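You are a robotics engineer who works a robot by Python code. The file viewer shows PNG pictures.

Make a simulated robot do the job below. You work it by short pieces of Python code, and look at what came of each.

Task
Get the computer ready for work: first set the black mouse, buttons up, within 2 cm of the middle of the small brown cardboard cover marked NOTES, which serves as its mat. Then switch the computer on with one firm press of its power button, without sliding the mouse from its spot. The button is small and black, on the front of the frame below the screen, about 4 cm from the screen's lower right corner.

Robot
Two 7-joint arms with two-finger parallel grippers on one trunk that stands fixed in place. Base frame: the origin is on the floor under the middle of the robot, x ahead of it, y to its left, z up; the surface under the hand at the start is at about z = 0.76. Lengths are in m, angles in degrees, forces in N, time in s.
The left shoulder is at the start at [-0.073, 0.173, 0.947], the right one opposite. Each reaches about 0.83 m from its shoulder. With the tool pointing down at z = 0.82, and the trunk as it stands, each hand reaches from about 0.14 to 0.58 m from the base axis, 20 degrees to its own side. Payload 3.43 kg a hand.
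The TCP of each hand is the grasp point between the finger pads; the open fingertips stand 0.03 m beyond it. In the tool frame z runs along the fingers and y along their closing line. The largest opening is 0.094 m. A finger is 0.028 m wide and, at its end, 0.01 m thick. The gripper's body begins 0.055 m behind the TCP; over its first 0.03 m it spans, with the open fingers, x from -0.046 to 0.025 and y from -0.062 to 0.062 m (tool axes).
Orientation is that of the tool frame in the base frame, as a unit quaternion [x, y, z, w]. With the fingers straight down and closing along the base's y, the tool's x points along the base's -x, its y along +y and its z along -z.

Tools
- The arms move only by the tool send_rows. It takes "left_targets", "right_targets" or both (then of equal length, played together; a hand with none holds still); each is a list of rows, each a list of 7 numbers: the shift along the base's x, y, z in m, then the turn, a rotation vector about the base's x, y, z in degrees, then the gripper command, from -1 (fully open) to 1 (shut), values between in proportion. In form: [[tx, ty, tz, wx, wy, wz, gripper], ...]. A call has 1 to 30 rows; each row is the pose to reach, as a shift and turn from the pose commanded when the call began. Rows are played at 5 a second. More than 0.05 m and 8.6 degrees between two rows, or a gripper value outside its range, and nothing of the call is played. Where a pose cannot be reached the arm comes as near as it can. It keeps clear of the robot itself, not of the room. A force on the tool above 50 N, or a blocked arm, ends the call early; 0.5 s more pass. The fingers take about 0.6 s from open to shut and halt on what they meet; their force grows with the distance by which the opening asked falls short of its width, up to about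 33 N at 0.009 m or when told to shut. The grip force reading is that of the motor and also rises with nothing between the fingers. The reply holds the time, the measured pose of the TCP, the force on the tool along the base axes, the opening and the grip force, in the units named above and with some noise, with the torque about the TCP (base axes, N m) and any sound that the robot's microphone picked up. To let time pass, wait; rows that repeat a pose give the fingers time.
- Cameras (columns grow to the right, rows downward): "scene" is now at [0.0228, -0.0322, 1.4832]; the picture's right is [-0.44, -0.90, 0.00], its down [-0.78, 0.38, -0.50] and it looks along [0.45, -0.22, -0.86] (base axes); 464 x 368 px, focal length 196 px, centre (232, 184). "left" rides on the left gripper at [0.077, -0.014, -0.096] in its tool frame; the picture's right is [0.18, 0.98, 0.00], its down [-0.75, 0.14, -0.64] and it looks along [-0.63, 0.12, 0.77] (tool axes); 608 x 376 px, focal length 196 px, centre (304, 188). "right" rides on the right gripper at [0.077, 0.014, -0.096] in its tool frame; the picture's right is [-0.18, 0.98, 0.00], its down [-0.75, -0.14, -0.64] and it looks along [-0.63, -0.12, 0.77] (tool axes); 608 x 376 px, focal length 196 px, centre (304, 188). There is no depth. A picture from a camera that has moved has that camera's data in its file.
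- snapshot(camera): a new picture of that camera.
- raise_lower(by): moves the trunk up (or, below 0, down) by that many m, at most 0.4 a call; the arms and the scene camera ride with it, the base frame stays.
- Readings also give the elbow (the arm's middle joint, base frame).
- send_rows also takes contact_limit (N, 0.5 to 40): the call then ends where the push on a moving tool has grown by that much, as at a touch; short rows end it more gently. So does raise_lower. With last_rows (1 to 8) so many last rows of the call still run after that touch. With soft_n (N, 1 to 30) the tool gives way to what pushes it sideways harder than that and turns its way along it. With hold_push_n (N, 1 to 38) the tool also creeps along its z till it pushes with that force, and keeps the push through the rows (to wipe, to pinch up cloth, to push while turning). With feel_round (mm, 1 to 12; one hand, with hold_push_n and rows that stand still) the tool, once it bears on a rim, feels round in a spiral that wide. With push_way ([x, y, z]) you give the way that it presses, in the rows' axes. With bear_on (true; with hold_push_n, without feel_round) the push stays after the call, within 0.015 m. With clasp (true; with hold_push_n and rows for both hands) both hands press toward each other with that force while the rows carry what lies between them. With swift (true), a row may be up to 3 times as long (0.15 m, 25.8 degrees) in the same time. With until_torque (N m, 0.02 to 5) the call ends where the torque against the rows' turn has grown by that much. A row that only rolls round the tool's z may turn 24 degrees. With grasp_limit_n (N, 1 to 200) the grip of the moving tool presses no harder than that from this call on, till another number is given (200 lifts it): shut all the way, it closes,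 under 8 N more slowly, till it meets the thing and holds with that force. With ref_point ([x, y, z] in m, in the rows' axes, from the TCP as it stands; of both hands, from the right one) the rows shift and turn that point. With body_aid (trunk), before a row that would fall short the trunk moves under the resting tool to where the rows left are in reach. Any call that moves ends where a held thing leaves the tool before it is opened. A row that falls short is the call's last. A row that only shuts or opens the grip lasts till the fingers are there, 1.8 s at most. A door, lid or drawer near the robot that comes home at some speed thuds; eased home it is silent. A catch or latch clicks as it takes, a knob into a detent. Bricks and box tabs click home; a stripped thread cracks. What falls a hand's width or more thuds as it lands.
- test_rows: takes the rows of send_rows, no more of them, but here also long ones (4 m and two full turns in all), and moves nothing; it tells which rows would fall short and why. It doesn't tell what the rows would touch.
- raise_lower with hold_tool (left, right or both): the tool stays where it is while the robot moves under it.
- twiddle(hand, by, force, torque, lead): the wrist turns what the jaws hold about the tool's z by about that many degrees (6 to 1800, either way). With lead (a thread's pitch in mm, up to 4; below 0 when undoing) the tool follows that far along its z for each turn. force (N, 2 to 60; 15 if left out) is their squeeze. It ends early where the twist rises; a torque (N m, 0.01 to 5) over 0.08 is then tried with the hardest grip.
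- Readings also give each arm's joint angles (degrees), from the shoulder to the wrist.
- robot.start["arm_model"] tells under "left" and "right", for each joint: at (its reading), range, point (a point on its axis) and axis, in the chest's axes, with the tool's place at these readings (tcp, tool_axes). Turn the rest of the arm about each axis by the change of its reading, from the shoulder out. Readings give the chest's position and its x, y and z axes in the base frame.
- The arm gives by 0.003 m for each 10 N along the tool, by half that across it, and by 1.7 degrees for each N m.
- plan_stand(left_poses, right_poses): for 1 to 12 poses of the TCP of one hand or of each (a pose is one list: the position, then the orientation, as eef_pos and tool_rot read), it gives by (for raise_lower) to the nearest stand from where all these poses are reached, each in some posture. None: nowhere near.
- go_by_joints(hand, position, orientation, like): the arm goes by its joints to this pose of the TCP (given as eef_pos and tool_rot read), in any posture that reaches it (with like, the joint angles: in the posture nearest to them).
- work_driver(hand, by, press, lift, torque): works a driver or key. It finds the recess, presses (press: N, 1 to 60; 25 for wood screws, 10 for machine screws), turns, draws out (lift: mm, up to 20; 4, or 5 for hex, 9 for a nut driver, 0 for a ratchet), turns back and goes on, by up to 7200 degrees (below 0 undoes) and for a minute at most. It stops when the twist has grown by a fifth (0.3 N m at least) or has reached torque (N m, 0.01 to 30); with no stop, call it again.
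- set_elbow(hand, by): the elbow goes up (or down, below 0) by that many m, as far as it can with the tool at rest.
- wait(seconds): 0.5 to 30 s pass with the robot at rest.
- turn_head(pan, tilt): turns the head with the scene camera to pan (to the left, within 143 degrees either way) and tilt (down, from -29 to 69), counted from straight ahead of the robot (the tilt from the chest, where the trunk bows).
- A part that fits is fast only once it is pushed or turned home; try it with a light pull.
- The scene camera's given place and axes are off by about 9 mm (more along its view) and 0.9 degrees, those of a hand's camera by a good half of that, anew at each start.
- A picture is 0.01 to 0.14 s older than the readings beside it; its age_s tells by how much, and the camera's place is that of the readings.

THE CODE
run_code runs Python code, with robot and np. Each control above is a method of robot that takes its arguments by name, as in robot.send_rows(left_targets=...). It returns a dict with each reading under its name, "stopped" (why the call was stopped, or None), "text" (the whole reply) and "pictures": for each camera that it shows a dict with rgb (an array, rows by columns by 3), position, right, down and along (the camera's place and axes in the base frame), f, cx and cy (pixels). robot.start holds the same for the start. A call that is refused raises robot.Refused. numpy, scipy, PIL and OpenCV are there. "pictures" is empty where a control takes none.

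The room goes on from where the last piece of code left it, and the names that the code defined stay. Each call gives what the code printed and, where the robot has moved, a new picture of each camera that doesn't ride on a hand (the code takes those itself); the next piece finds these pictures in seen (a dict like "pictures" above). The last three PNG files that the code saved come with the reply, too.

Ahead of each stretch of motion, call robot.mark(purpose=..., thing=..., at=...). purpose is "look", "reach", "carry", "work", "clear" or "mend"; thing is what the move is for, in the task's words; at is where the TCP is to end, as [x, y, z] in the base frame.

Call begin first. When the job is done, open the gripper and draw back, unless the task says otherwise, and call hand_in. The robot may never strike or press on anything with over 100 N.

Request:
begin()

```text
The code runs in /workdir/runs/start0.
time_s: 0.0
left_eef_pos: [0.3588, 0.0546, 1.0443]
left_tool_rot: [0.0, 1.0, 0.0, 0.001]
left_contact_force: [-0.4, 0.2, 0.8]
left_ft_torque: [0.02, -0.01, 0.0]
left_width: 0.0943
left_grasp_force: 0.0
left_joint angles: [-35.2, 20.2, -3.5, 72.7, -21.1, 89.0, 30.9]
left_elbow: [0.0956, 0.1957, 1.222]
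right_eef_pos: [0.3567, -0.3291, 1.054]
right_tool_rot: [0.0, 1.0, 0.0, 0.0]
right_contact_force: [-0.4, 0.2, 0.5]
right_ft_torque: [0.0, -0.01, 0.04]
right_width: 0.0941
right_grasp_force: 0.0
right_joint angles: [5.6, 9.4, 4.0, 68.0, -20.1, 91.2, -5.9]
right_elbow: [0.0596, -0.2857, 1.2176]
trunk travel left (down, up): [-0.225, 0.11]
chest position: [-0.1034, 0.0002, 0.9522]
chest axes: [[0.9847, 0.0, -0.1744], [0.0, 1.0, 0.0], [0.1744, 0.0, 0.9847]]
head pan, tilt: [-26.0, 59.7]
at 0 s; pictures: scene
```

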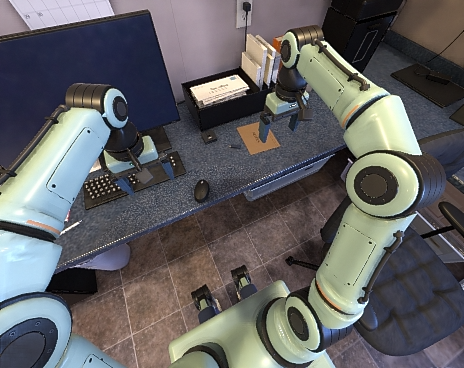

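```python
from PIL import Image
import json
print({k:(v if k not in('pictures',) else None) for k,v in robot.start.items() if k!='text'})
def save(p,name,s=2,box=None):
    im=Image.fromarray(p['rgb'])
    if box: im=im.crop(box)
    im=im.resize((int(im.width*s),int(im.height*s)),Image.LANCZOS); im.save(name)
P={}
for c in ['scene','left','right']:
    r=robot.snapshot(camera=c)
    P[c]=r['pictures'][c]
    print(c,{k:v for k,v in P[c].items() if k!='rgb'})
save(P['scene'],'s.png',3); save(P['left'],'l.png',2); save(P['right'],'r.png',2)
```

```text
{'stopped': None, 'time_s': 0.0, 'left_eef_pos': [0.3588, 0.0546, 1.0443], 'left_tool_rot': [0.0, 1.0, 0.0, 0.001], 'left_contact_force': [-0.4, 0.2, 0.8], 'left_ft_torque': [0.02, -0.01, 0.0], 'left_width': 0.0943, 'left_grasp_force': 0.0, 'left_joint angles': [-35.2, 20.2, -3.5, 72.7, -21.1, 89.0, 30.9], 'left_elbow': [0.0956, 0.1957, 1.222], 'right_eef_pos': [0.3567, -0.3291, 1.054], 'right_tool_rot': [0.0, 1.0, 0.0, 0.0], 'right_contact_force': [-0.4, 0.2, 0.5], 'right_ft_torque': [0.0, -0.01, 0.04], 'right_width': 0.0941, 'right_grasp_force': 0.0, 'right_joint angles': [5.6, 9.4, 4.0, 68.0, -20.1, 91.2, -5.9], 'right_elbow': [0.0596, -0.2857, 1.2176], 'trunk travel left (down, up)': [-0.225, 0.11], 'chest position': [-0.1034, 0.0002, 0.9522], 'chest axes': [[0.9847, 0.0, -0.1744], [0.0, 1.0, 0.0], [0.1744, 0.0, 0.9847]], 'head pan, tilt': [-26.0, 59.7], 'pictures': None, 'arm_model': {'left': {'at': [-35.21, 20.24, -3.47, 72.72, -21.07, 89.03, 30.89], 'range': [[-129.0, 129.0], [-84.0, 118.0], [-147.0, 147.0], [2.0, 147.0], [-164.0, 164.0], [-115.0, 115.0], [-172.0, 172.0]], 'point': [[0.03, 0.1192, -0.1485], [0.03, 0.1734, 0.0], [0.0573, 0.1864, 0.0919], [0.1495, 0.1962, 0.3007], [0.2314, 0.158, 0.3472], [0.403, 0.0541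, 0.3741], [0.4152, 0.0541, 0.3052]], 'axis': [[0.0, 0.3429, 0.9394], [0.5766, 0.7675, -0.2802], [-0.2826, -0.1344, -0.9498], [0.5292, 0.804, -0.2712], [-0.8479, 0.5132, -0.1331], [0.5054, 0.8582, 0.0896], [-0.1745, 0.0, 0.9847]], 'slides': [False, False, False, False, False, False, False], 'tcp': [0.4388, 0.0541, 0.1723], 'tool_axes': [[-0.9847, -0.0001, -0.1745], [-0.0001, 1.0, 0.0], [0.1745, 0.0, -0.9847]]}, 'right': {'at': [5.61, 9.43, 4.02, 67.98, -20.07, 91.21, -5.94], 'range': [[-129.0, 129.0], [-84.0, 118.0], [-147.0, 147.0], [2.0, 147.0], [-164.0, 164.0], [-115.0, 115.0], [-172.0, 172.0]], 'point': [[0.03, -0.1192, -0.1485], [0.03, -0.1734, 0.0], [0.0458, -0.2076, 0.0891], [0.1176, -0.2862, 0.2912], [0.2027, -0.3082, 0.3422], [0.4001, -0.3291, 0.3816], [0.4124, -0.3291, 0.3127]], 'axis': [[0.0, 0.3429, -0.9394], [0.0978, 0.9349, 0.3413], [0.1631, -0.3533, 0.9212], [0.0287, 0.935, 0.3535], [0.9754, -0.1036, 0.1946], [0.102, 0.9946, 0.0182], [0.1747, 0.0001, -0.9846]], 'slides': [False, False, False, False, False, False, False], 'tcp': [0.4359, -0.3291, 0.1798], 'tool_axes': [[-0.9846, 0.0, -0.1747], [0.0, 1.0, 0.0001], [0.1747, 0.0001, -0.9846]]}}}
scene {'position': array([ 0.0228, -0.0322,  1.4832]), 'right': array([-0.4378, -0.899 ,  0.    ]), 'down': array([-0.7762,  0.378 , -0.5046]), 'along': array([ 0.4537, -0.221 , -0.8633]), 'f': 196.4, 'cx': 232.0, 'cy': 184.0, 'age_s': 0.125}
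left {'position': array([0.2827, 0.0393, 1.1424]), 'right': array([-0.1851,  0.9827, -0.    ]), 'down': array([0.7522, 0.1416, 0.6435]), 'along': array([ 0.6324,  0.119 , -0.7655]), 'f': 196.5, 'cx': 304.0, 'cy': 188.0, 'age_s': 0.126}
right {'position': array([ 0.2813, -0.3157,  1.1495]), 'right': array([1.840e-01, 9.829e-01, 8.000e-04]), 'down': array([ 0.7534, -0.1416,  0.6422]), 'along': array([ 0.6313, -0.1176, -0.7665]), 'f': 196.5, 'cx': 304.0, 'cy': 188.0, 'age_s': 0.109}
at 0 s; pictures: s.png, l.png, r.png
```

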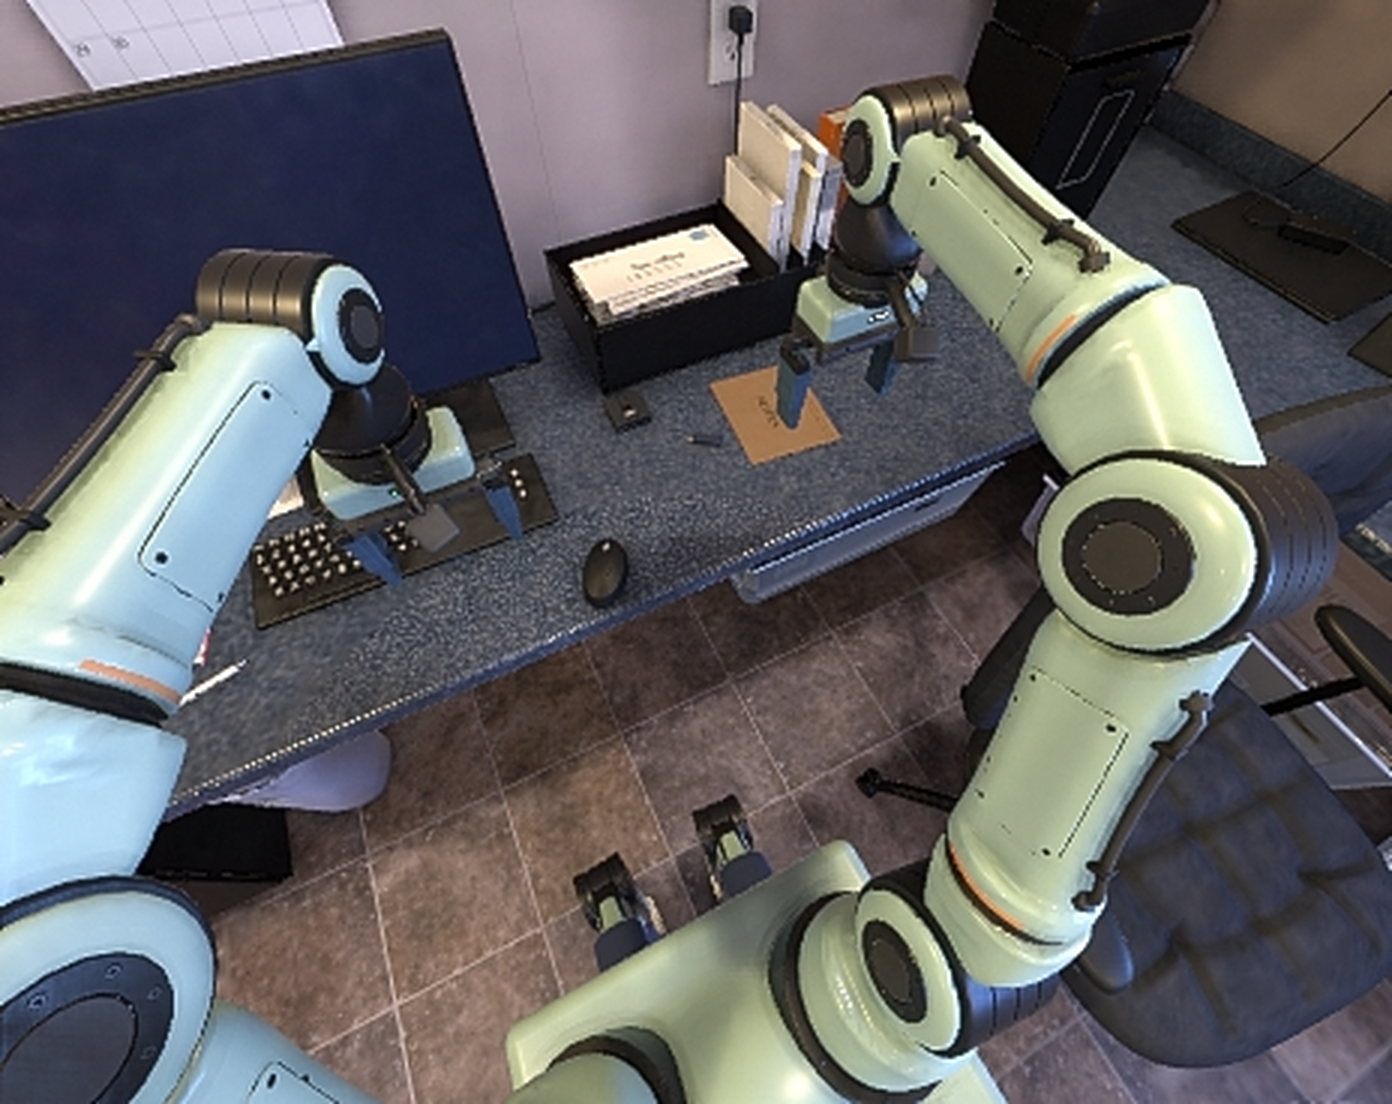

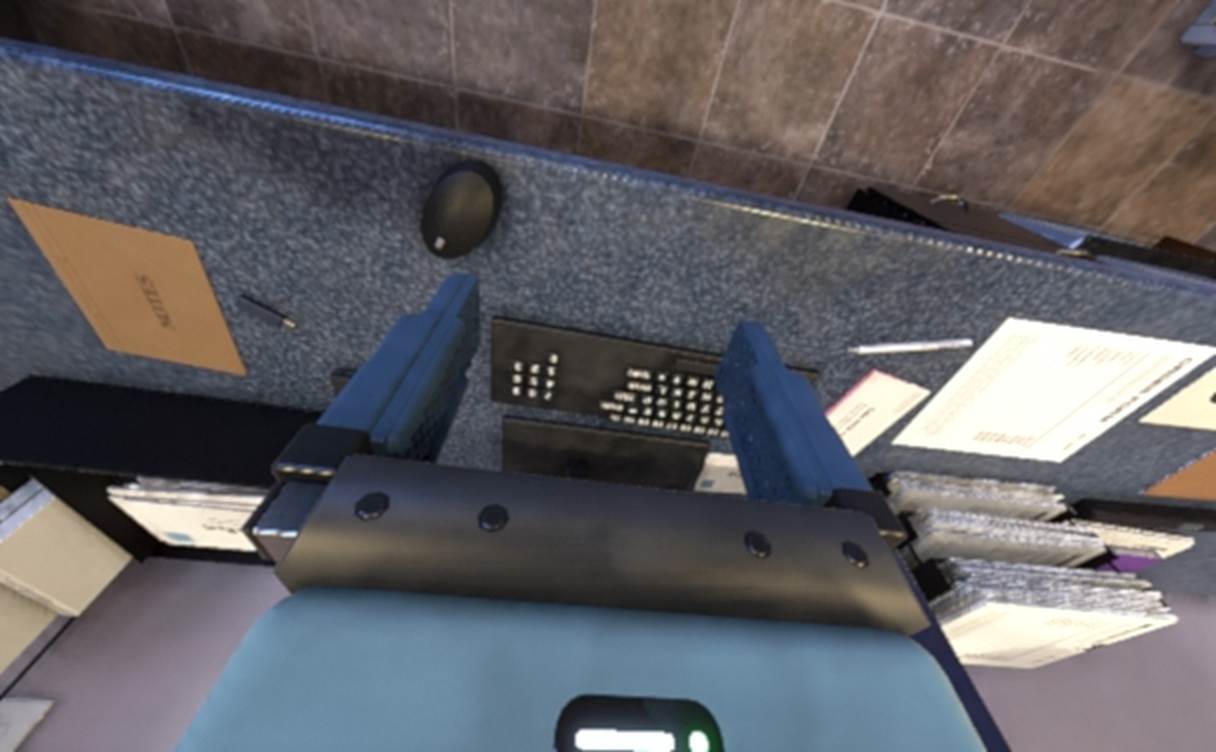

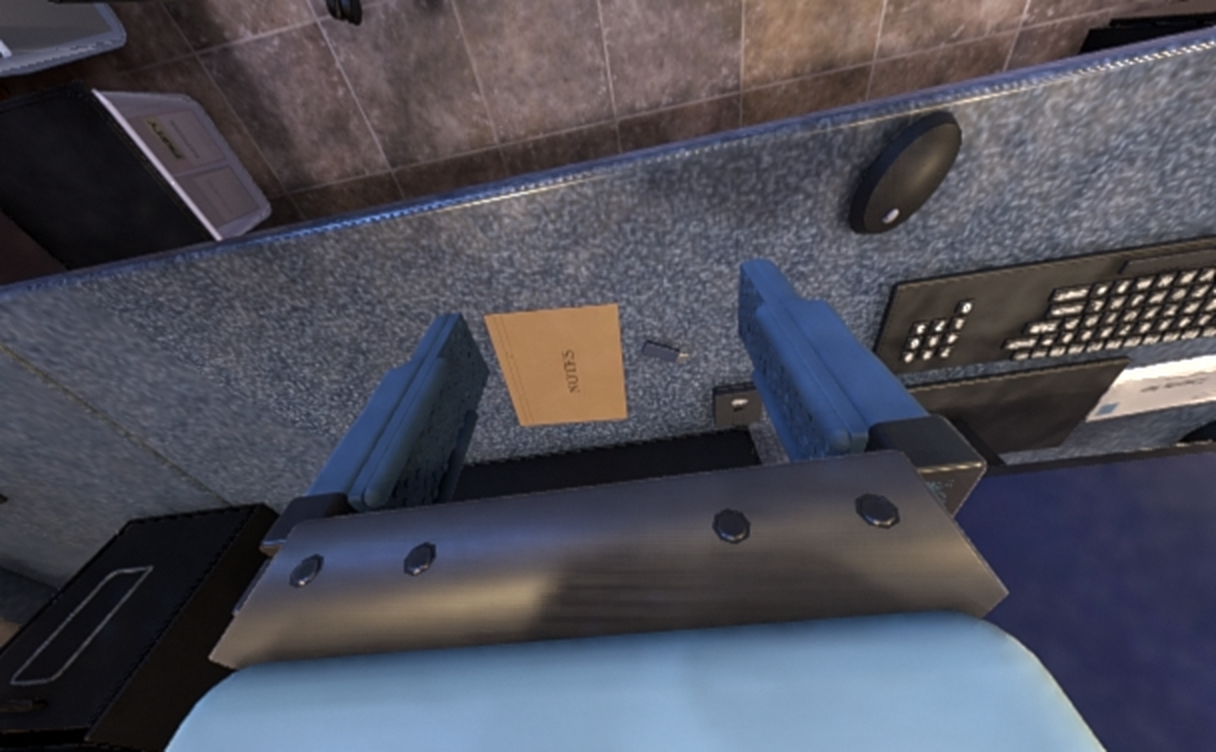

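```python
def ray(p,u,v):
    d=p['along']+p['right']*(u-p['cx'])/p['f']+p['down']*(v-p['cy'])/p['f']
    return np.array(p['position']),d/np.linalg.norm(d)
def hit(p,u,v,z):
    o,d=ray(p,u,v); return o+d*(z-o[2])/d[2]
def tri(*obs):
    A=np.zeros((3,3));b=np.zeros(3);R=[]
    for p,u,v in obs:
        o,d=ray(p,u,v);M=np.eye(3)-np.outer(d,d);A+=M;b+=M@o;R.append((o,M))
    x=np.linalg.solve(A,b)
    return x,[round(float(np.linalg.norm(M@(x-o))),4) for o,M in R]
def proj(p,X):
    d=np.array(X)-p['position']; z=d@p['along']
    return np.array([p['cx']+p['f']*(d@p['right'])/z,p['cy']+p['f']*(d@p['down'])/z])
from PIL import ImageDraw
def crop(p,box,s,gamma=1.0,grid=10,pts=()):
    a=p['rgb'].astype(float)/255
    a=(a**gamma*255).astype(np.uint8)
    im=Image.fromarray(a).crop(box); im=im.resize((im.width*s,im.height*s),Image.BICUBIC)
    d=ImageDraw.Draw(im)
    if grid:
        for u in range((box[0]//grid+1)*grid,box[2],grid):
            d.line([((u-box[0])*s,0),((u-box[0])*s,8)],fill='yellow'); d.text(((u-box[0])*s+2,8),str(u),fill='yellow')
        for v in range((box[1]//grid+1)*grid,box[3],grid):
            d.line([(0,(v-box[1])*s),(8,(v-box[1])*s)],fill='yellow'); d.text((10,(v-box[1])*s-4),str(v),fill='yellow')
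    for q in pts:
        x=(q[0]-box[0])*s;y=(q[1]-box[1])*s
        d.ellipse([x-2,y-2,x+2,y+2],fill='red')
    return im
crop(P['scene'],(140,90,300,215),8,0.6).save('s.png')
crop(P['left'],(0,60,270,220),5,0.7).save('l.png')
crop(P['right'],(230,40,530,250),5,0.7).save('r.png')
```

```text
at 0 s; pictures: s.png, l.png, r.png
```

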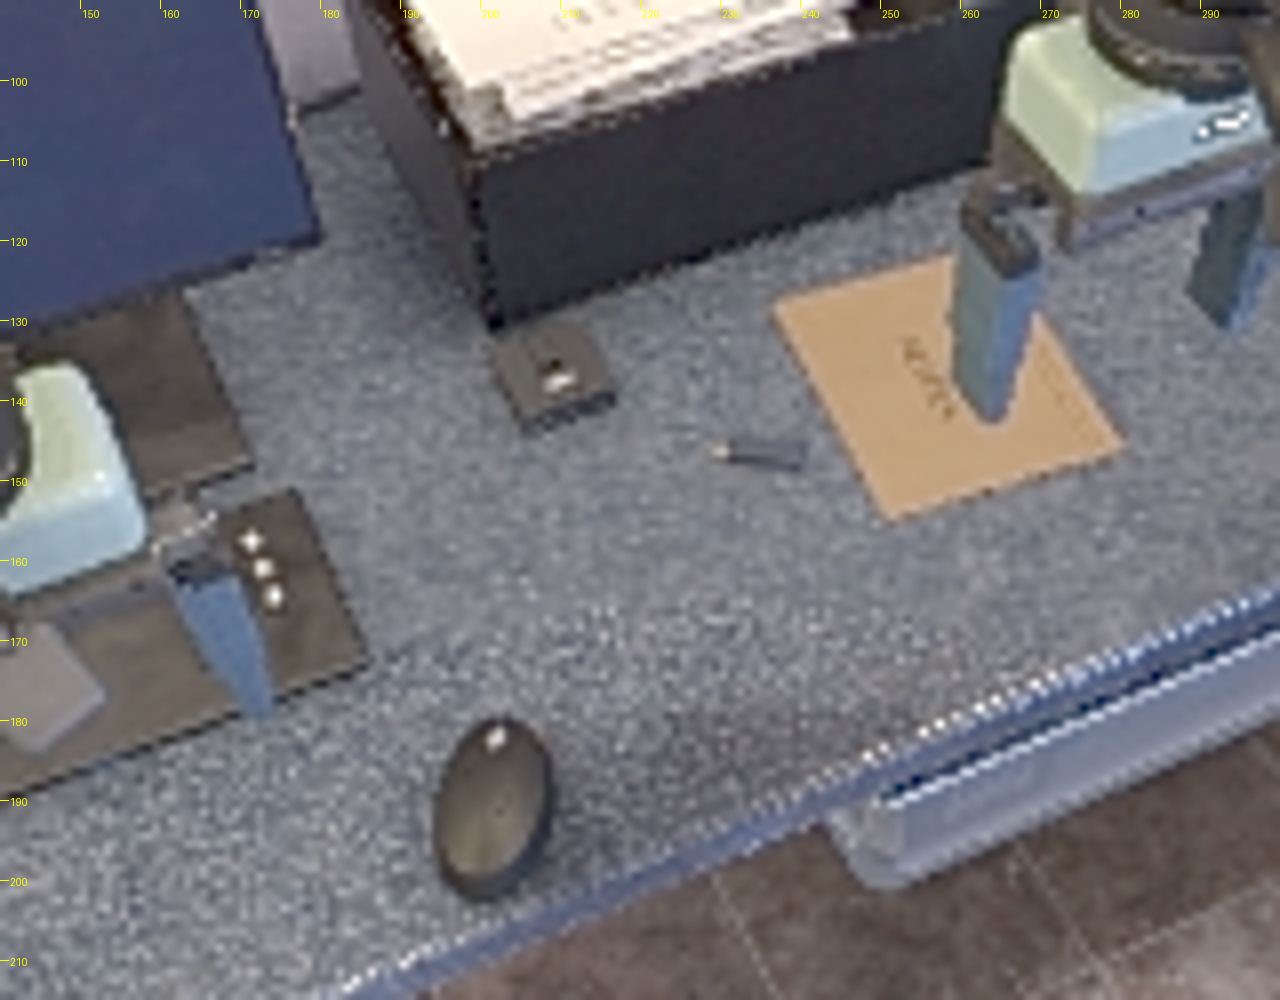

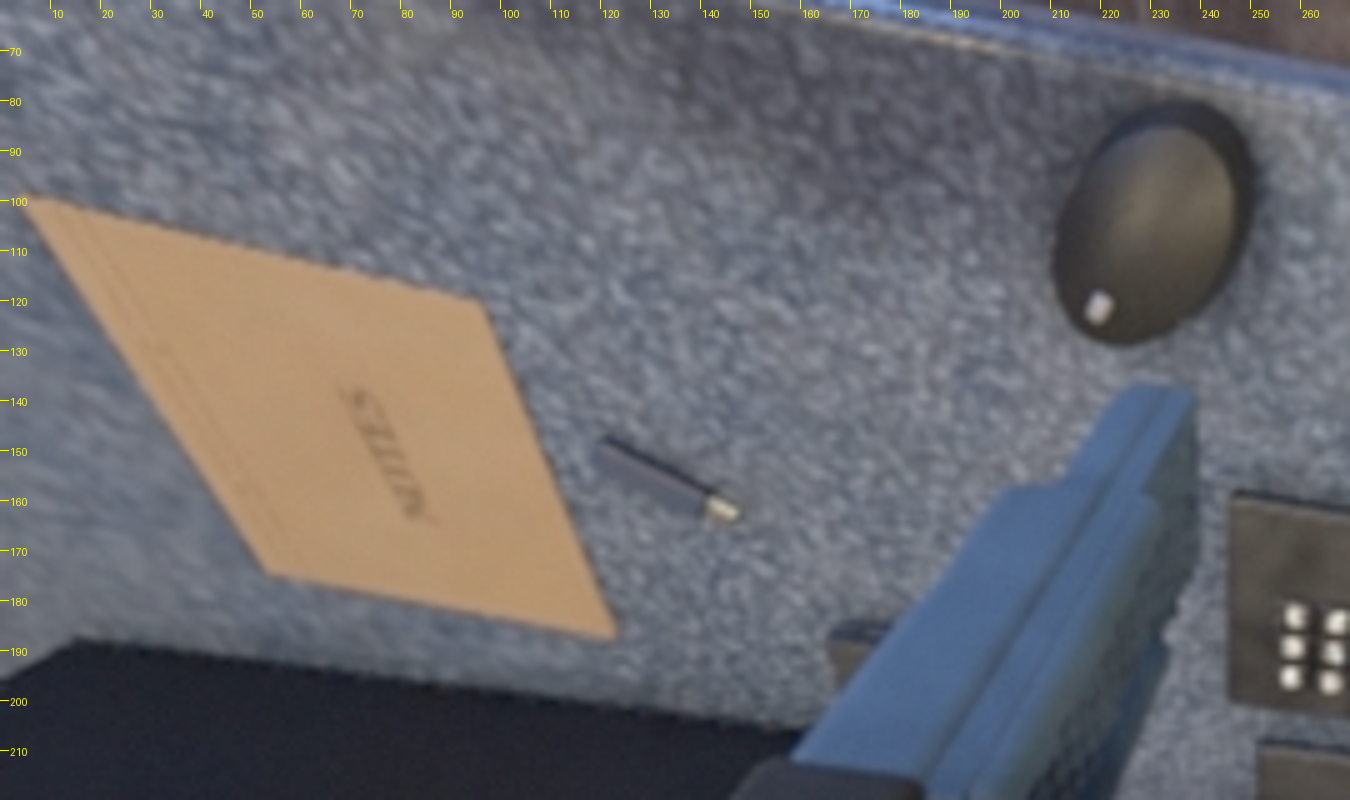

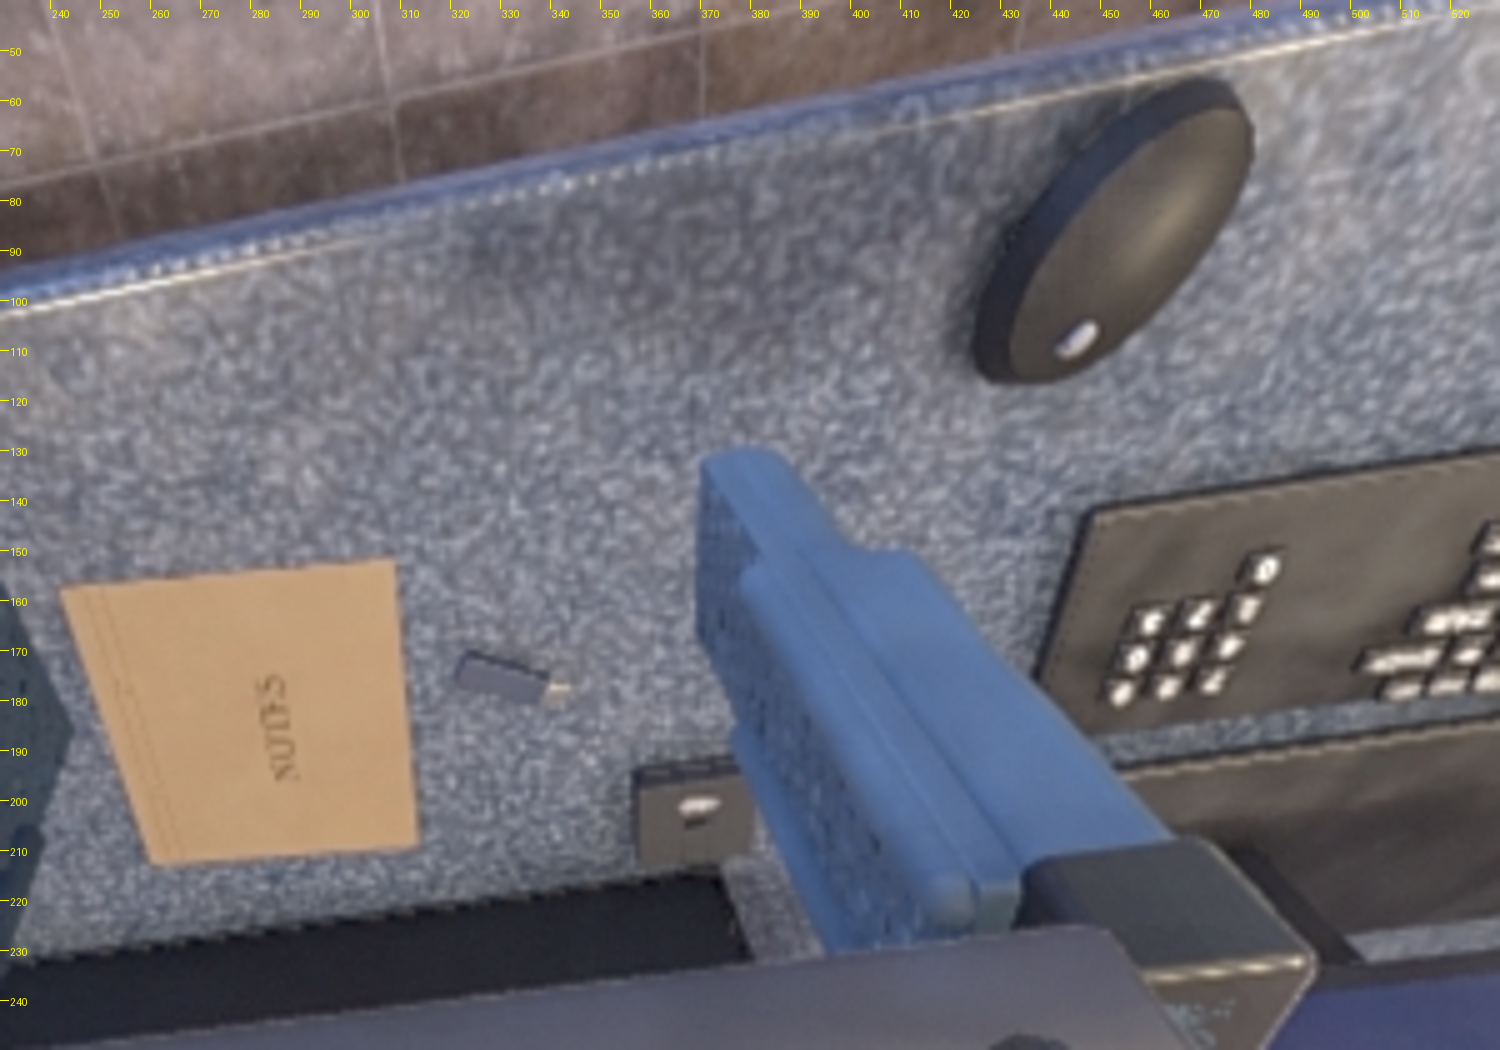

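```python
S,L,R=P['scene'],P['left'],P['right']
obs={
'nearleft':((251,155),(96.5,120.2),(308.8,151.8)),
'nearright':((280.8,145.5),(3.5,98.5),(242,157.5)),
'farleft':((236.3,127.8),(123.5,188),(313.8,209)),
'farright':(None,(53.2,174.6),(260.2,212.8)),
'wheel':((202,182),(219.8,121.3),(445.4,107.6)),
'usb':((229.8,146.5),(144.6,161.9),(341.4,178)),
'kb':((186,172.5),(246,159.5),(447.6,142.5)),
}
for k,o in obs.items():
    oo=[(p,*q) for p,q in zip((S,L,R),o) if q]
    print(k,tri(*oo)[0].round(4),tri(*oo)[1],'LR',tri(*oo[-2:])[0].round(4),tri(*oo[-2:])[1])
    print('    ',[hit(*x,0.76).round(4) for x in oo])
crop(S,(120,80,200,150),14,0.5).save('s.png')
crop(R,(430,190,608,290),8,0.5).save('r.png')
crop(S,(0,0,200,160),6,0.5).save('s2.png')
```

```text
nearleft [ 0.5079 -0.3539  0.7509] [0.0145, 0.0074, 0.0081] LR [ 0.5081 -0.3463  0.7482] [0.0012, 0.0012]
     [array([ 0.505 , -0.3657,  0.76  ]), array([ 0.5028, -0.3354,  0.76  ]), array([ 0.5001, -0.3454,  0.76  ])]
nearright [ 0.5012 -0.5193  0.7393] [0.0145, 0.0044, 0.0105] LR [ 0.4972 -0.5065  0.7428] [0.0015, 0.0015]
     [array([ 0.4931, -0.5227,  0.76  ]), array([ 0.4896, -0.4839,  0.76  ]), array([ 0.4864, -0.4981,  0.76  ])]
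farleft [ 0.6966 -0.3716  0.7504] [0.0145, 0.0069, 0.0081] LR [ 0.6954 -0.3638  0.7487] [0.0, 0.0]
     [array([ 0.693 , -0.3831,  0.76  ]), array([ 0.6835, -0.3522,  0.76  ]), array([ 0.6837, -0.3624,  0.76  ])]
farright [ 0.6863 -0.5254  0.7436] [0.0006, 0.0006] LR [ 0.6863 -0.5254  0.7436] [0.0006, 0.0006]
     [array([ 0.6689, -0.5016,  0.76  ]), array([ 0.6707, -0.5171,  0.76  ])]
wheel [ 0.4436 -0.093   0.7933] [0.01, 0.0078, 0.0048] LR [ 0.4446 -0.0868  0.7871] [0.0026, 0.0026]
     [array([ 0.4682, -0.106 ,  0.76  ]), array([ 0.4601, -0.0968,  0.76  ]), array([ 0.4537, -0.0705,  0.76  ])]
usb [ 0.5913 -0.2845  0.7591] [0.014, 0.008, 0.0069] LR [ 0.5926 -0.2778  0.7548] [0.0008, 0.0008]
     [array([ 0.595 , -0.2992,  0.76  ]), array([ 0.5895, -0.2739,  0.76  ]), array([ 0.5874, -0.2783,  0.76  ])]
kb [ 0.5338 -0.0515  0.768 ] [0.0095, 0.0073, 0.0052] LR [ 0.5359 -0.0455  0.7611] [0.0029, 0.0029]
     [array([ 0.5447, -0.0605,  0.76  ]), array([ 0.54 , -0.046,  0.76 ]), array([ 0.5331, -0.0459,  0.76  ])]
at 0 s; pictures: s.png, r.png, s2.png
```

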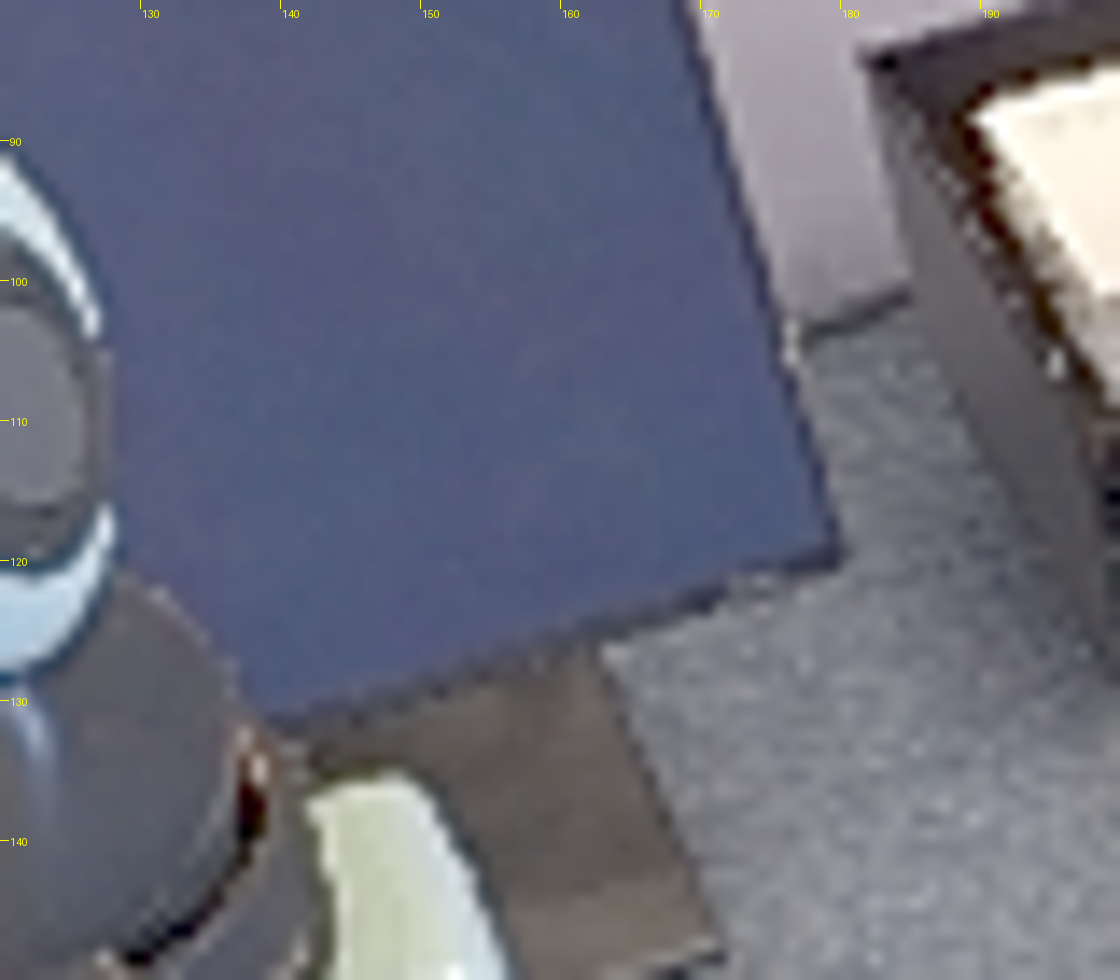

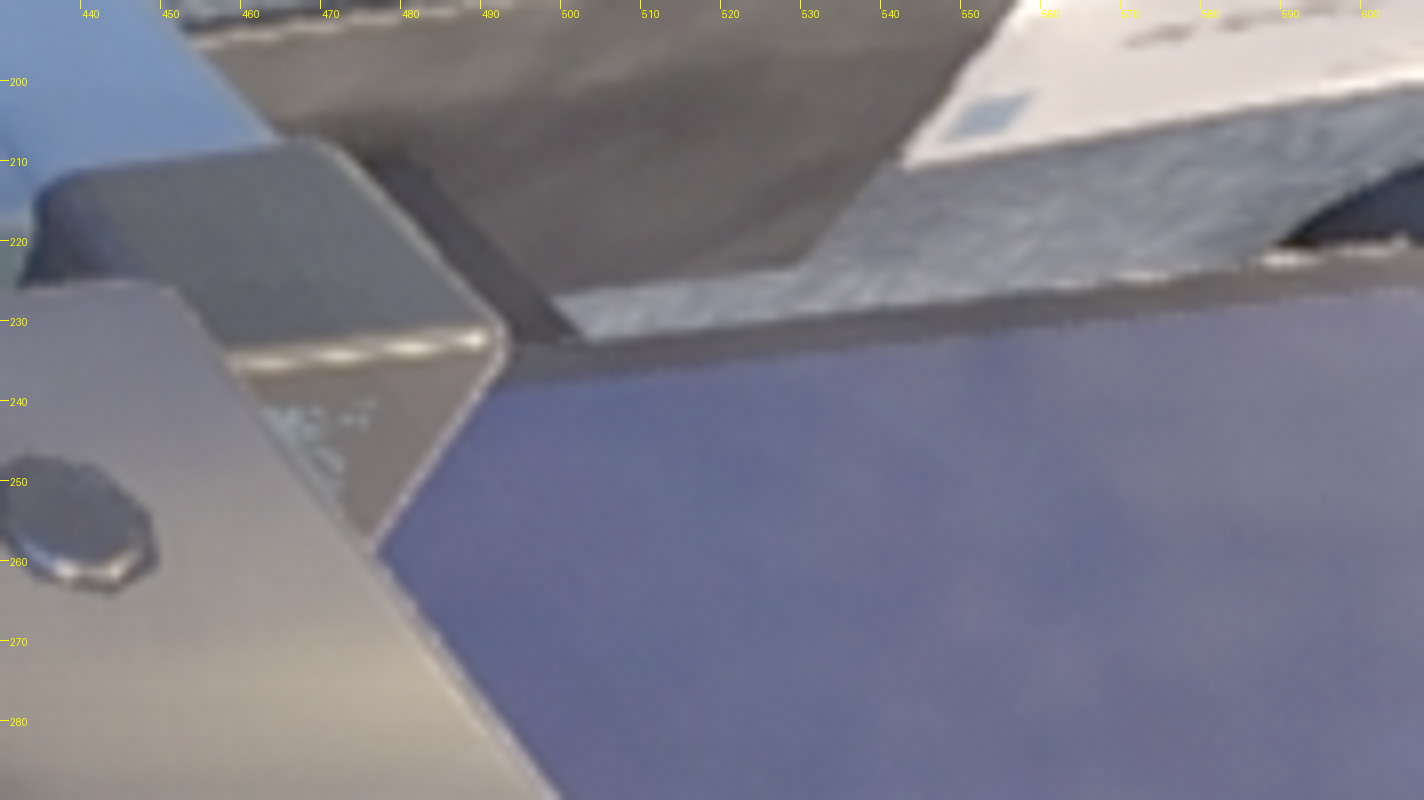

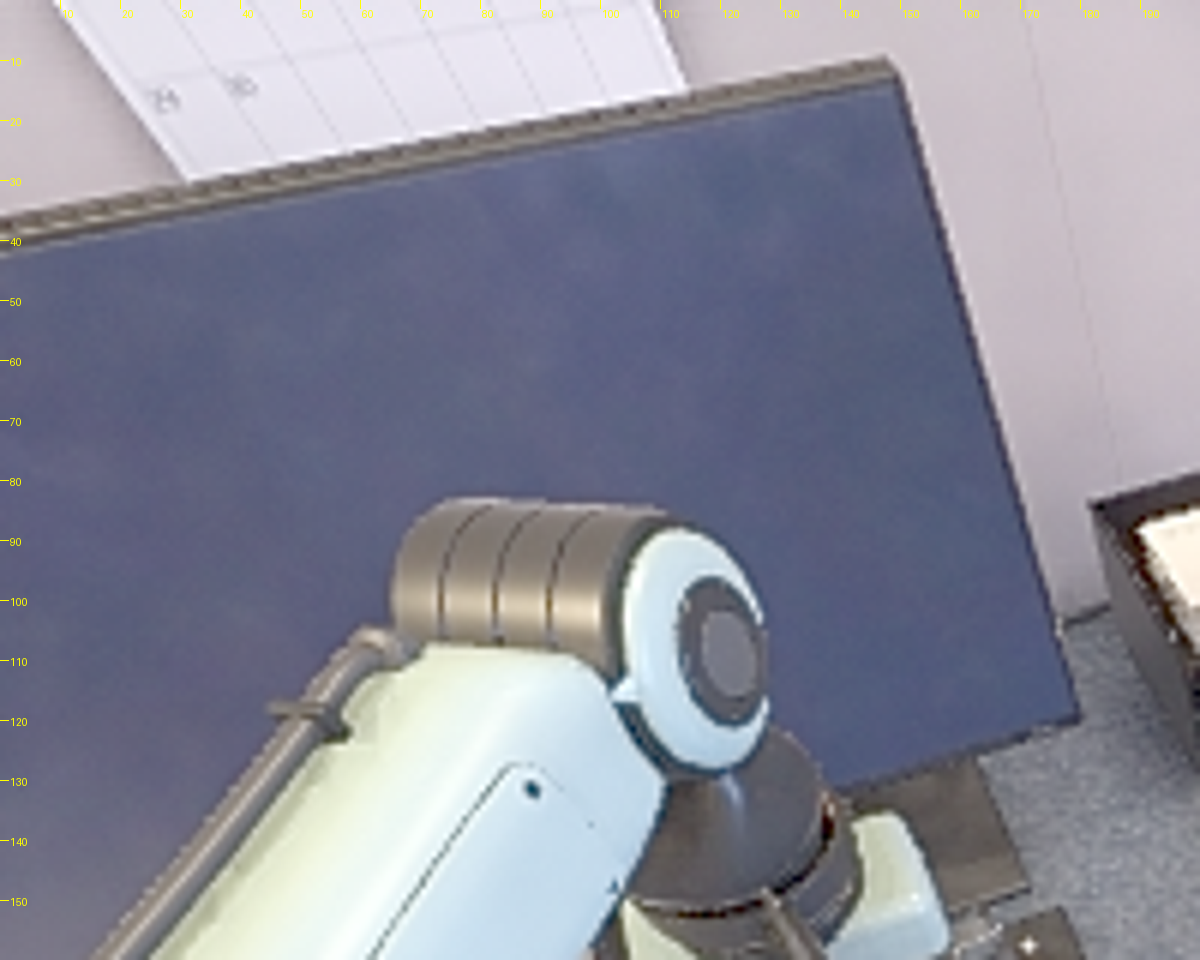

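```python
from scipy.spatial.transform import Rotation as Rot
from scipy.optimize import least_squares
import cv2
# monitor corner
o1,d1=ray(R,495,237.8); _,d2=ray(R,606,226); n=np.cross(d1,d2)
for uv in [(179,119),(173,120.8),(140,131)]:
    o,d=ray(S,*uv); t=(o1-o)@n/(d@n); print('monitor edge',(o+t*d).round(4))
# mouse silhouettes (hand-picked outline pts)
silL=np.array([(1180,100),(1215,110),(1245,145),(1255,190),(1243,245),(1210,298),(1165,335),(1120,346),(1080,330),(1056,290),(1055,235),(1075,185),(1110,140),(1145,110)])/5+(0,60)
silR=np.array([(1205,78),(1235,92),(1254,140),(1245,195),(1210,260),(1160,320),(1100,368),(1040,385),(990,380),(973,345),(980,285),(1015,215),(1075,150),(1140,100)])/5+(230,40)
silS=np.array([(505,716),(540,732),(554,780),(545,840),(520,882),(485,902),(452,888),(434,845),(438,790),(465,735)])/8+(140,90)
def model(q,z0):
    x,y,yaw,a,b,h0,h1=q
    t=np.linspace(0,2*np.pi,72,endpoint=False);pts=[]
    pts.append(np.c_[a*np.cos(t),b*np.sin(t),0*t])
    for ph in np.linspace(0,np.pi/2,12):
        pts.append(np.c_[a*np.cos(t)*np.cos(ph),b*np.sin(t)*np.cos(ph),0*t+h0+h1*np.sin(ph)])
    pts=np.vstack(pts)
    return Rot.from_euler('z',yaw).apply(pts)+[x,y,z0]
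def projN(p,X):
    d=X-p['position']; z=d@p['along']
    return np.c_[p['cx']+p['f']*(d@p['right'])/z,p['cy']+p['f']*(d@p['down'])/z]
def silres(p,X,sil):
    h=cv2.convexHull(projN(p,X).astype(np.float32))
    return [cv2.pointPolygonTest(h,(float(u),float(v)),True) for u,v in sil]
for z0 in (0.745,0.752,0.76):
    f=lambda q: silres(L,model(q,z0),silL)+silres(R,model(q,z0),silR)
    s=least_squares(f,[0.41,-0.075,-0.3,0.05,0.03,0.012,0.02],diff_step=1e-3,x_scale=[.01,.01,.1,.01,.01,.01,.01])
    print(z0,s.x.round(4),np.degrees(s.x[2]),np.sqrt(np.mean(s.fun**2)))
R0=Rot.from_quat([0,1,0,0])
def ori(yaw,tilt,roll=0):
    return Rot.from_euler('z',yaw,degrees=True)*Rot.from_euler('y',-tilt,degrees=True)*R0*Rot.from_euler('z',roll,degrees=True)
for tilt in (0,10,20,30):
    q=list(ori(-20,tilt).as_quat())
    print(tilt,robot.plan_stand(right_poses=[[0.41,-0.075,0.79]+q,[0.597,-0.435,0.79]+q,[0.597,-0.435,0.85]+q])['text'])
```

```text
monitor edge [ 0.7666 -0.1251  0.8582]
monitor edge [ 0.7696 -0.0971  0.8563]
monitor edge [0.7791 0.0533 0.8499]
0.745 [ 0.4224 -0.0717 -0.5124  0.0498  0.027   0.0277  0.0194] -29.358569833080267 1.4421995262533114
0.752 [ 0.4223 -0.072  -0.527   0.0506  0.0283  0.0178  0.0229] -30.193526546794367 1.2661864877681557
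0.76 [ 0.4225 -0.0726 -0.5416  0.0524  0.0296 -0.0028  0.0436] -31.03213129529965 1.4020456822900047
0 by: None
10 by: None
20 by: None
30 by: 0.1
at 0 s; pictures: scene
```

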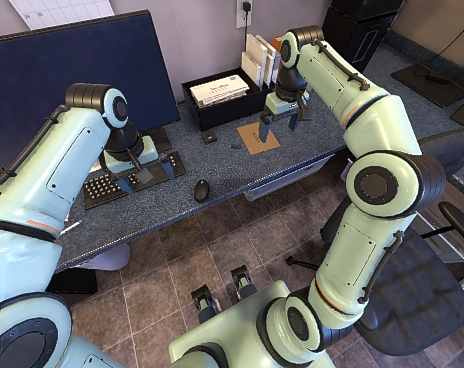

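```python
def ps(poses,hand='right'):
    return robot.plan_stand(**{hand+'_poses':[list(map(float,p))+list(map(float,r.as_quat())) for p,r in poses]})['text']
for yaw in (-20,-30):
  for tilt in (20,25,30,35,40,45,50,60):
    r=ori(yaw,tilt)
    print(yaw,tilt,'mouse',ps([([0.41,-0.065,0.785],r)]),'cover',ps([([0.58,-0.425,0.785],r)]))
for hand in('right','left'):
  for tilt in (60,70,80,90):
    for roll in (0,90,180):
        print(hand,tilt,roll,ps([([0.745,-0.09,0.855],ori(0,tilt,roll))],hand))
```

```text
-20 20 mouse by: 0.0 cover by: None
-20 25 mouse by: 0.0 cover by: 0.1
-20 30 mouse by: 0.0 cover by: 0.1
-20 35 mouse by: 0.0 cover by: 0.1
-20 40 mouse by: 0.0 cover by: 0.1
-20 45 mouse by: 0.0 cover by: 0.1
-20 50 mouse by: 0.0 cover by: 0.1
-20 60 mouse by: 0.0 cover by: 0.1
-30 20 mouse by: 0.0 cover by: None
-30 25 mouse by: 0.0 cover by: 0.1
-30 30 mouse by: 0.0 cover by: 0.1
-30 35 mouse by: 0.0 cover by: 0.1
-30 40 mouse by: 0.0 cover by: 0.1
-30 45 mouse by: 0.0 cover by: 0.1
-30 50 mouse by: 0.0 cover by: 0.1
-30 60 mouse by: 0.0 cover by: 0.1
right 60 0 by: None
right 60 90 by: None
right 60 180 by: None
right 70 0 by: None
right 70 90 by: None
right 70 180 by: None
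right 80 0 by: None
right 80 90 by: None
right 80 180 by: None
right 90 0 by: None
right 90 90 by: None
right 90 180 by: None
left 60 0 by: None
left 60 90 by: None
left 60 180 by: None
left 70 0 by: None
left 70 90 by: None
left 70 180 by: None
left 80 0 by: None
left 80 90 by: None
left 80 180 by: None
left 90 0 by: None
left 90 90 by: None
left 90 180 by: None
at 0 s; pictures: scene
```

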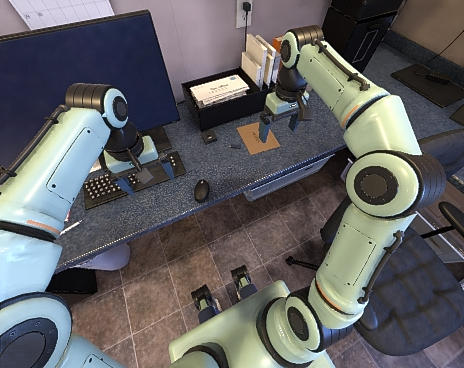

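```python
for x in (0.62,0.65,0.68,0.70,0.72,0.73):
    print(x,[ (tilt,ps([([x,-0.09,0.86],ori(5,tilt,0))])) for tilt in (45,60,75,90)])
def rel(p,r,hand='right',st=None):
    st=st or robot.start
    p0=np.array(st[hand+'_eef_pos']);r0=Rot.from_quat(st[hand+'_tool_rot'])
    return list(np.array(p)-p0)+list((r*r0.inv()).as_rotvec(degrees=True))
print(robot.test_rows(right_targets=[rel([0.74,-0.09,0.86],ori(5,75))+[0]])['text'])
print(robot.test_rows(right_targets=[rel([0.58,-0.425,0.785],ori(-25,35))+[0]])['text'])
print(robot.start['text'])
Image.new('RGB',(8,8)).save('n.png')
```

```text
0.62 [(45, 'by: 0.1'), (60, 'by: 0.1'), (75, 'by: 0.0'), (90, 'by: 0.0')]
0.65 [(45, 'by: 0.1'), (60, 'by: 0.1'), (75, 'by: 0.1'), (90, 'by: 0.1')]
0.68 [(45, 'by: 0.1'), (60, 'by: 0.1'), (75, 'by: 0.1'), (90, 'by: 0.1')]
0.7 [(45, 'by: 0.1'), (60, 'by: 0.1'), (75, 'by: 0.1'), (90, 'by: 0.1')]
0.72 [(45, 'by: None'), (60, 'by: 0.1'), (75, 'by: 0.1'), (90, 'by: 0.1')]
0.73 [(45, 'by: None'), (60, 'by: None'), (75, 'by: 0.1'), (90, 'by: 0.1')]
every row is in reach
every row is in reach
time_s: 0.0
left_eef_pos: [0.3588, 0.0546, 1.0443]
left_tool_rot: [0.0, 1.0, 0.0, 0.001]
left_contact_force: [-0.4, 0.2, 0.8]
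left_ft_torque: [0.02, -0.01, 0.0]
left_width: 0.0943
left_grasp_force: 0.0
left_joint angles: [-35.2, 20.2, -3.5, 72.7, -21.1, 89.0, 30.9]
left_elbow: [0.0956, 0.1957, 1.222]
right_eef_pos: [0.3567, -0.3291, 1.054]
right_tool_rot: [0.0, 1.0, 0.0, 0.0]
right_contact_force: [-0.4, 0.2, 0.5]
right_ft_torque: [0.0, -0.01, 0.04]
right_width: 0.0941
right_grasp_force: 0.0
right_joint angles: [5.6, 9.4, 4.0, 68.0, -20.1, 91.2, -5.9]
right_elbow: [0.0596, -0.2857, 1.2176]
trunk travel left (down, up): [-0.225, 0.11]
chest position: [-0.1034, 0.0002, 0.9522]
chest axes: [[0.9847, 0.0, -0.1744], [0.0, 1.0, 0.0], [0.1744, 0.0, 0.9847]]
head pan, tilt: [-26.0, 59.7]
at 0 s; pictures: scene, n.png
```

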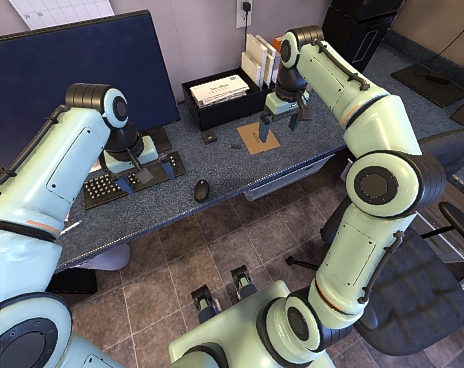

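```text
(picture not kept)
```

```python
for x in (0.74,0.76,0.78,0.80,0.85):
    print(x,robot.test_rows(right_targets=[rel([x,-0.09,0.86],ori(5,80))+[0]])['text'])
for tilt in (0,10,20,25,30):
    print(tilt,robot.test_rows(right_targets=[rel([0.59,-0.43,0.785],ori(-25,tilt))+[0]])['text'])
for roll in (90,-90,179,-179):
    print(roll,robot.test_rows(right_targets=[rel([0.5,-0.2,0.95],ori(5,60,roll/2))+[0],rel([0.74,-0.09,0.86],ori(5,80,roll))+[0]])['text'])
```

```text
0.74 every row is in reach
0.76 right hand would fall short: row 1 (row 1: the arm is stretched; short by 0.019 m and 3.0 degrees; the last pose is in reach with the trunk moved by 0.1 m; with body_aid the robot looks for a place from which the rows are in reach)
0.78 right hand would fall short: row 1 (row 1: the arm is stretched; short by 0.045 m and 7.0 degrees; no clear posture reaches the last pose from here; with body_aid the robot looks for a place from which the rows are in reach)
0.8 right hand would fall short: row 1 (row 1: the arm is stretched; short by 0.073 m and 10.0 degrees; no clear posture reaches the last pose from here; with body_aid the robot looks for a place from which the rows are in reach)
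0.85 right hand would fall short: row 1 (row 1: the arm is stretched; short by 0.15 m and 21.0 degrees; no clear posture reaches the last pose from here; with body_aid the robot looks for a place from which the rows are in reach)
0 right hand would fall short: row 1 (row 1: the arm is stretched; short by 0.151 m and 10.0 degrees; no clear posture reaches the last pose from here; with body_aid the robot looks for a place from which the rows are in reach)
10 right hand would fall short: row 1 (row 1: the arm is stretched; short by 0.1 m and 8.0 degrees; no clear posture reaches the last pose from here; with body_aid the robot looks for a place from which the rows are in reach)
20 right hand would fall short: row 1 (row 1: the arm is stretched; short by 0.036 m and 3.0 degrees; the last pose is in reach with the trunk moved by 0.1 m; with body_aid the robot looks for a place from which the rows are in reach)
25 every row is in reach
30 every row is in reach
90 every row is in reach
-90 every row is in reach
179 every row is in reach
-179 every row is in reach
at 0 s; pictures: scene
```

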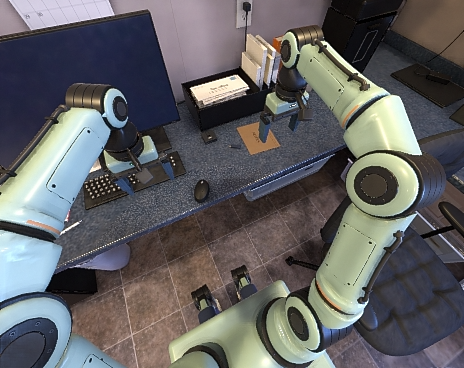

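```python
print(robot.test_rows(right_targets=[rel([0.40,-0.07,0.87],ori(-30,30))+[-1],rel([0.41,-0.065,0.785],ori(-30,30))+[-1]])['text'])
print(ps([([0.41,-0.065,0.785],ori(-30,30)),([0.41,-0.065,0.86],ori(-30,30)),([0.585,-0.43,0.785],ori(-25,30)),([0.585,-0.43,0.83],ori(-25,30)),([0.73,-0.09,0.86],ori(5,80))]))
Image.new('RGB',(8,8)).save('n.png')
```

```text
right hand would fall short: row 1, 2 (row 1: the arm would meet the other arm; short by 0.021 m and 3.0 degrees; another posture of the arm reaches the last pose; with body_aid the robot looks for a place from which the rows are in reach)
by: 0.1
at 0 s; pictures: scene, n.png
```

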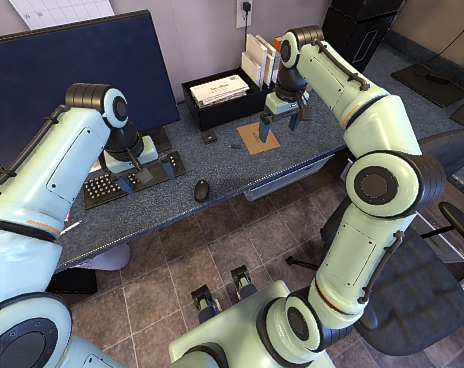

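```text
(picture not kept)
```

```python
robot.mark(purpose='reach',thing='black mouse',at=[0.415,-0.068,0.785])
st=robot.raise_lower(by=0.1)
print(st['text'])
P1={c:robot.snapshot(camera=c)['pictures'][c] for c in ('scene','left','right')}
save(P1['scene'],'s.png',3); save(P1['left'],'l.png',2); save(P1['right'],'r.png',2)
```

```text
time_s: 1.9
left_eef_pos: [0.3552, 0.0541, 1.1446]
left_tool_rot: [0.001, 1.0, 0.0, 0.002]
left_contact_force: [-0.9, 0.0, 0.2]
left_ft_torque: [0.0, -0.04, 0.01]
left_width: 0.0943
left_grasp_force: 0.0
left_joint angles: [-32.3, 16.7, -0.3, 85.6, -19.7, 84.4, 34.2]
left_elbow: [0.105, 0.2139, 1.3452]
right_eef_pos: [0.3554, -0.3291, 1.153]
right_tool_rot: [-0.001, 1.0, 0.0, 0.001]
right_contact_force: [-0.4, -0.3, 0.6]
right_ft_torque: [0.03, -0.04, 0.03]
right_width: 0.0941
right_grasp_force: 0.1
right_joint angles: [3.1, 5.3, -1.9, 81.2, -19.3, 86.5, -5.9]
right_elbow: [0.0604, -0.2897, 1.3428]
trunk travel left (down, up): [-0.325, 0.01]
chest position: [-0.0609, -0.0003, 1.0536]
chest axes: [[0.9963, 0.0, -0.0857], [0.0, 1.0, 0.0001], [0.0857, -0.0001, 0.9963]]
head pan, tilt: [-26.0, 59.7]
at 2 s; pictures: scene, s.png, l.png, r.png
```

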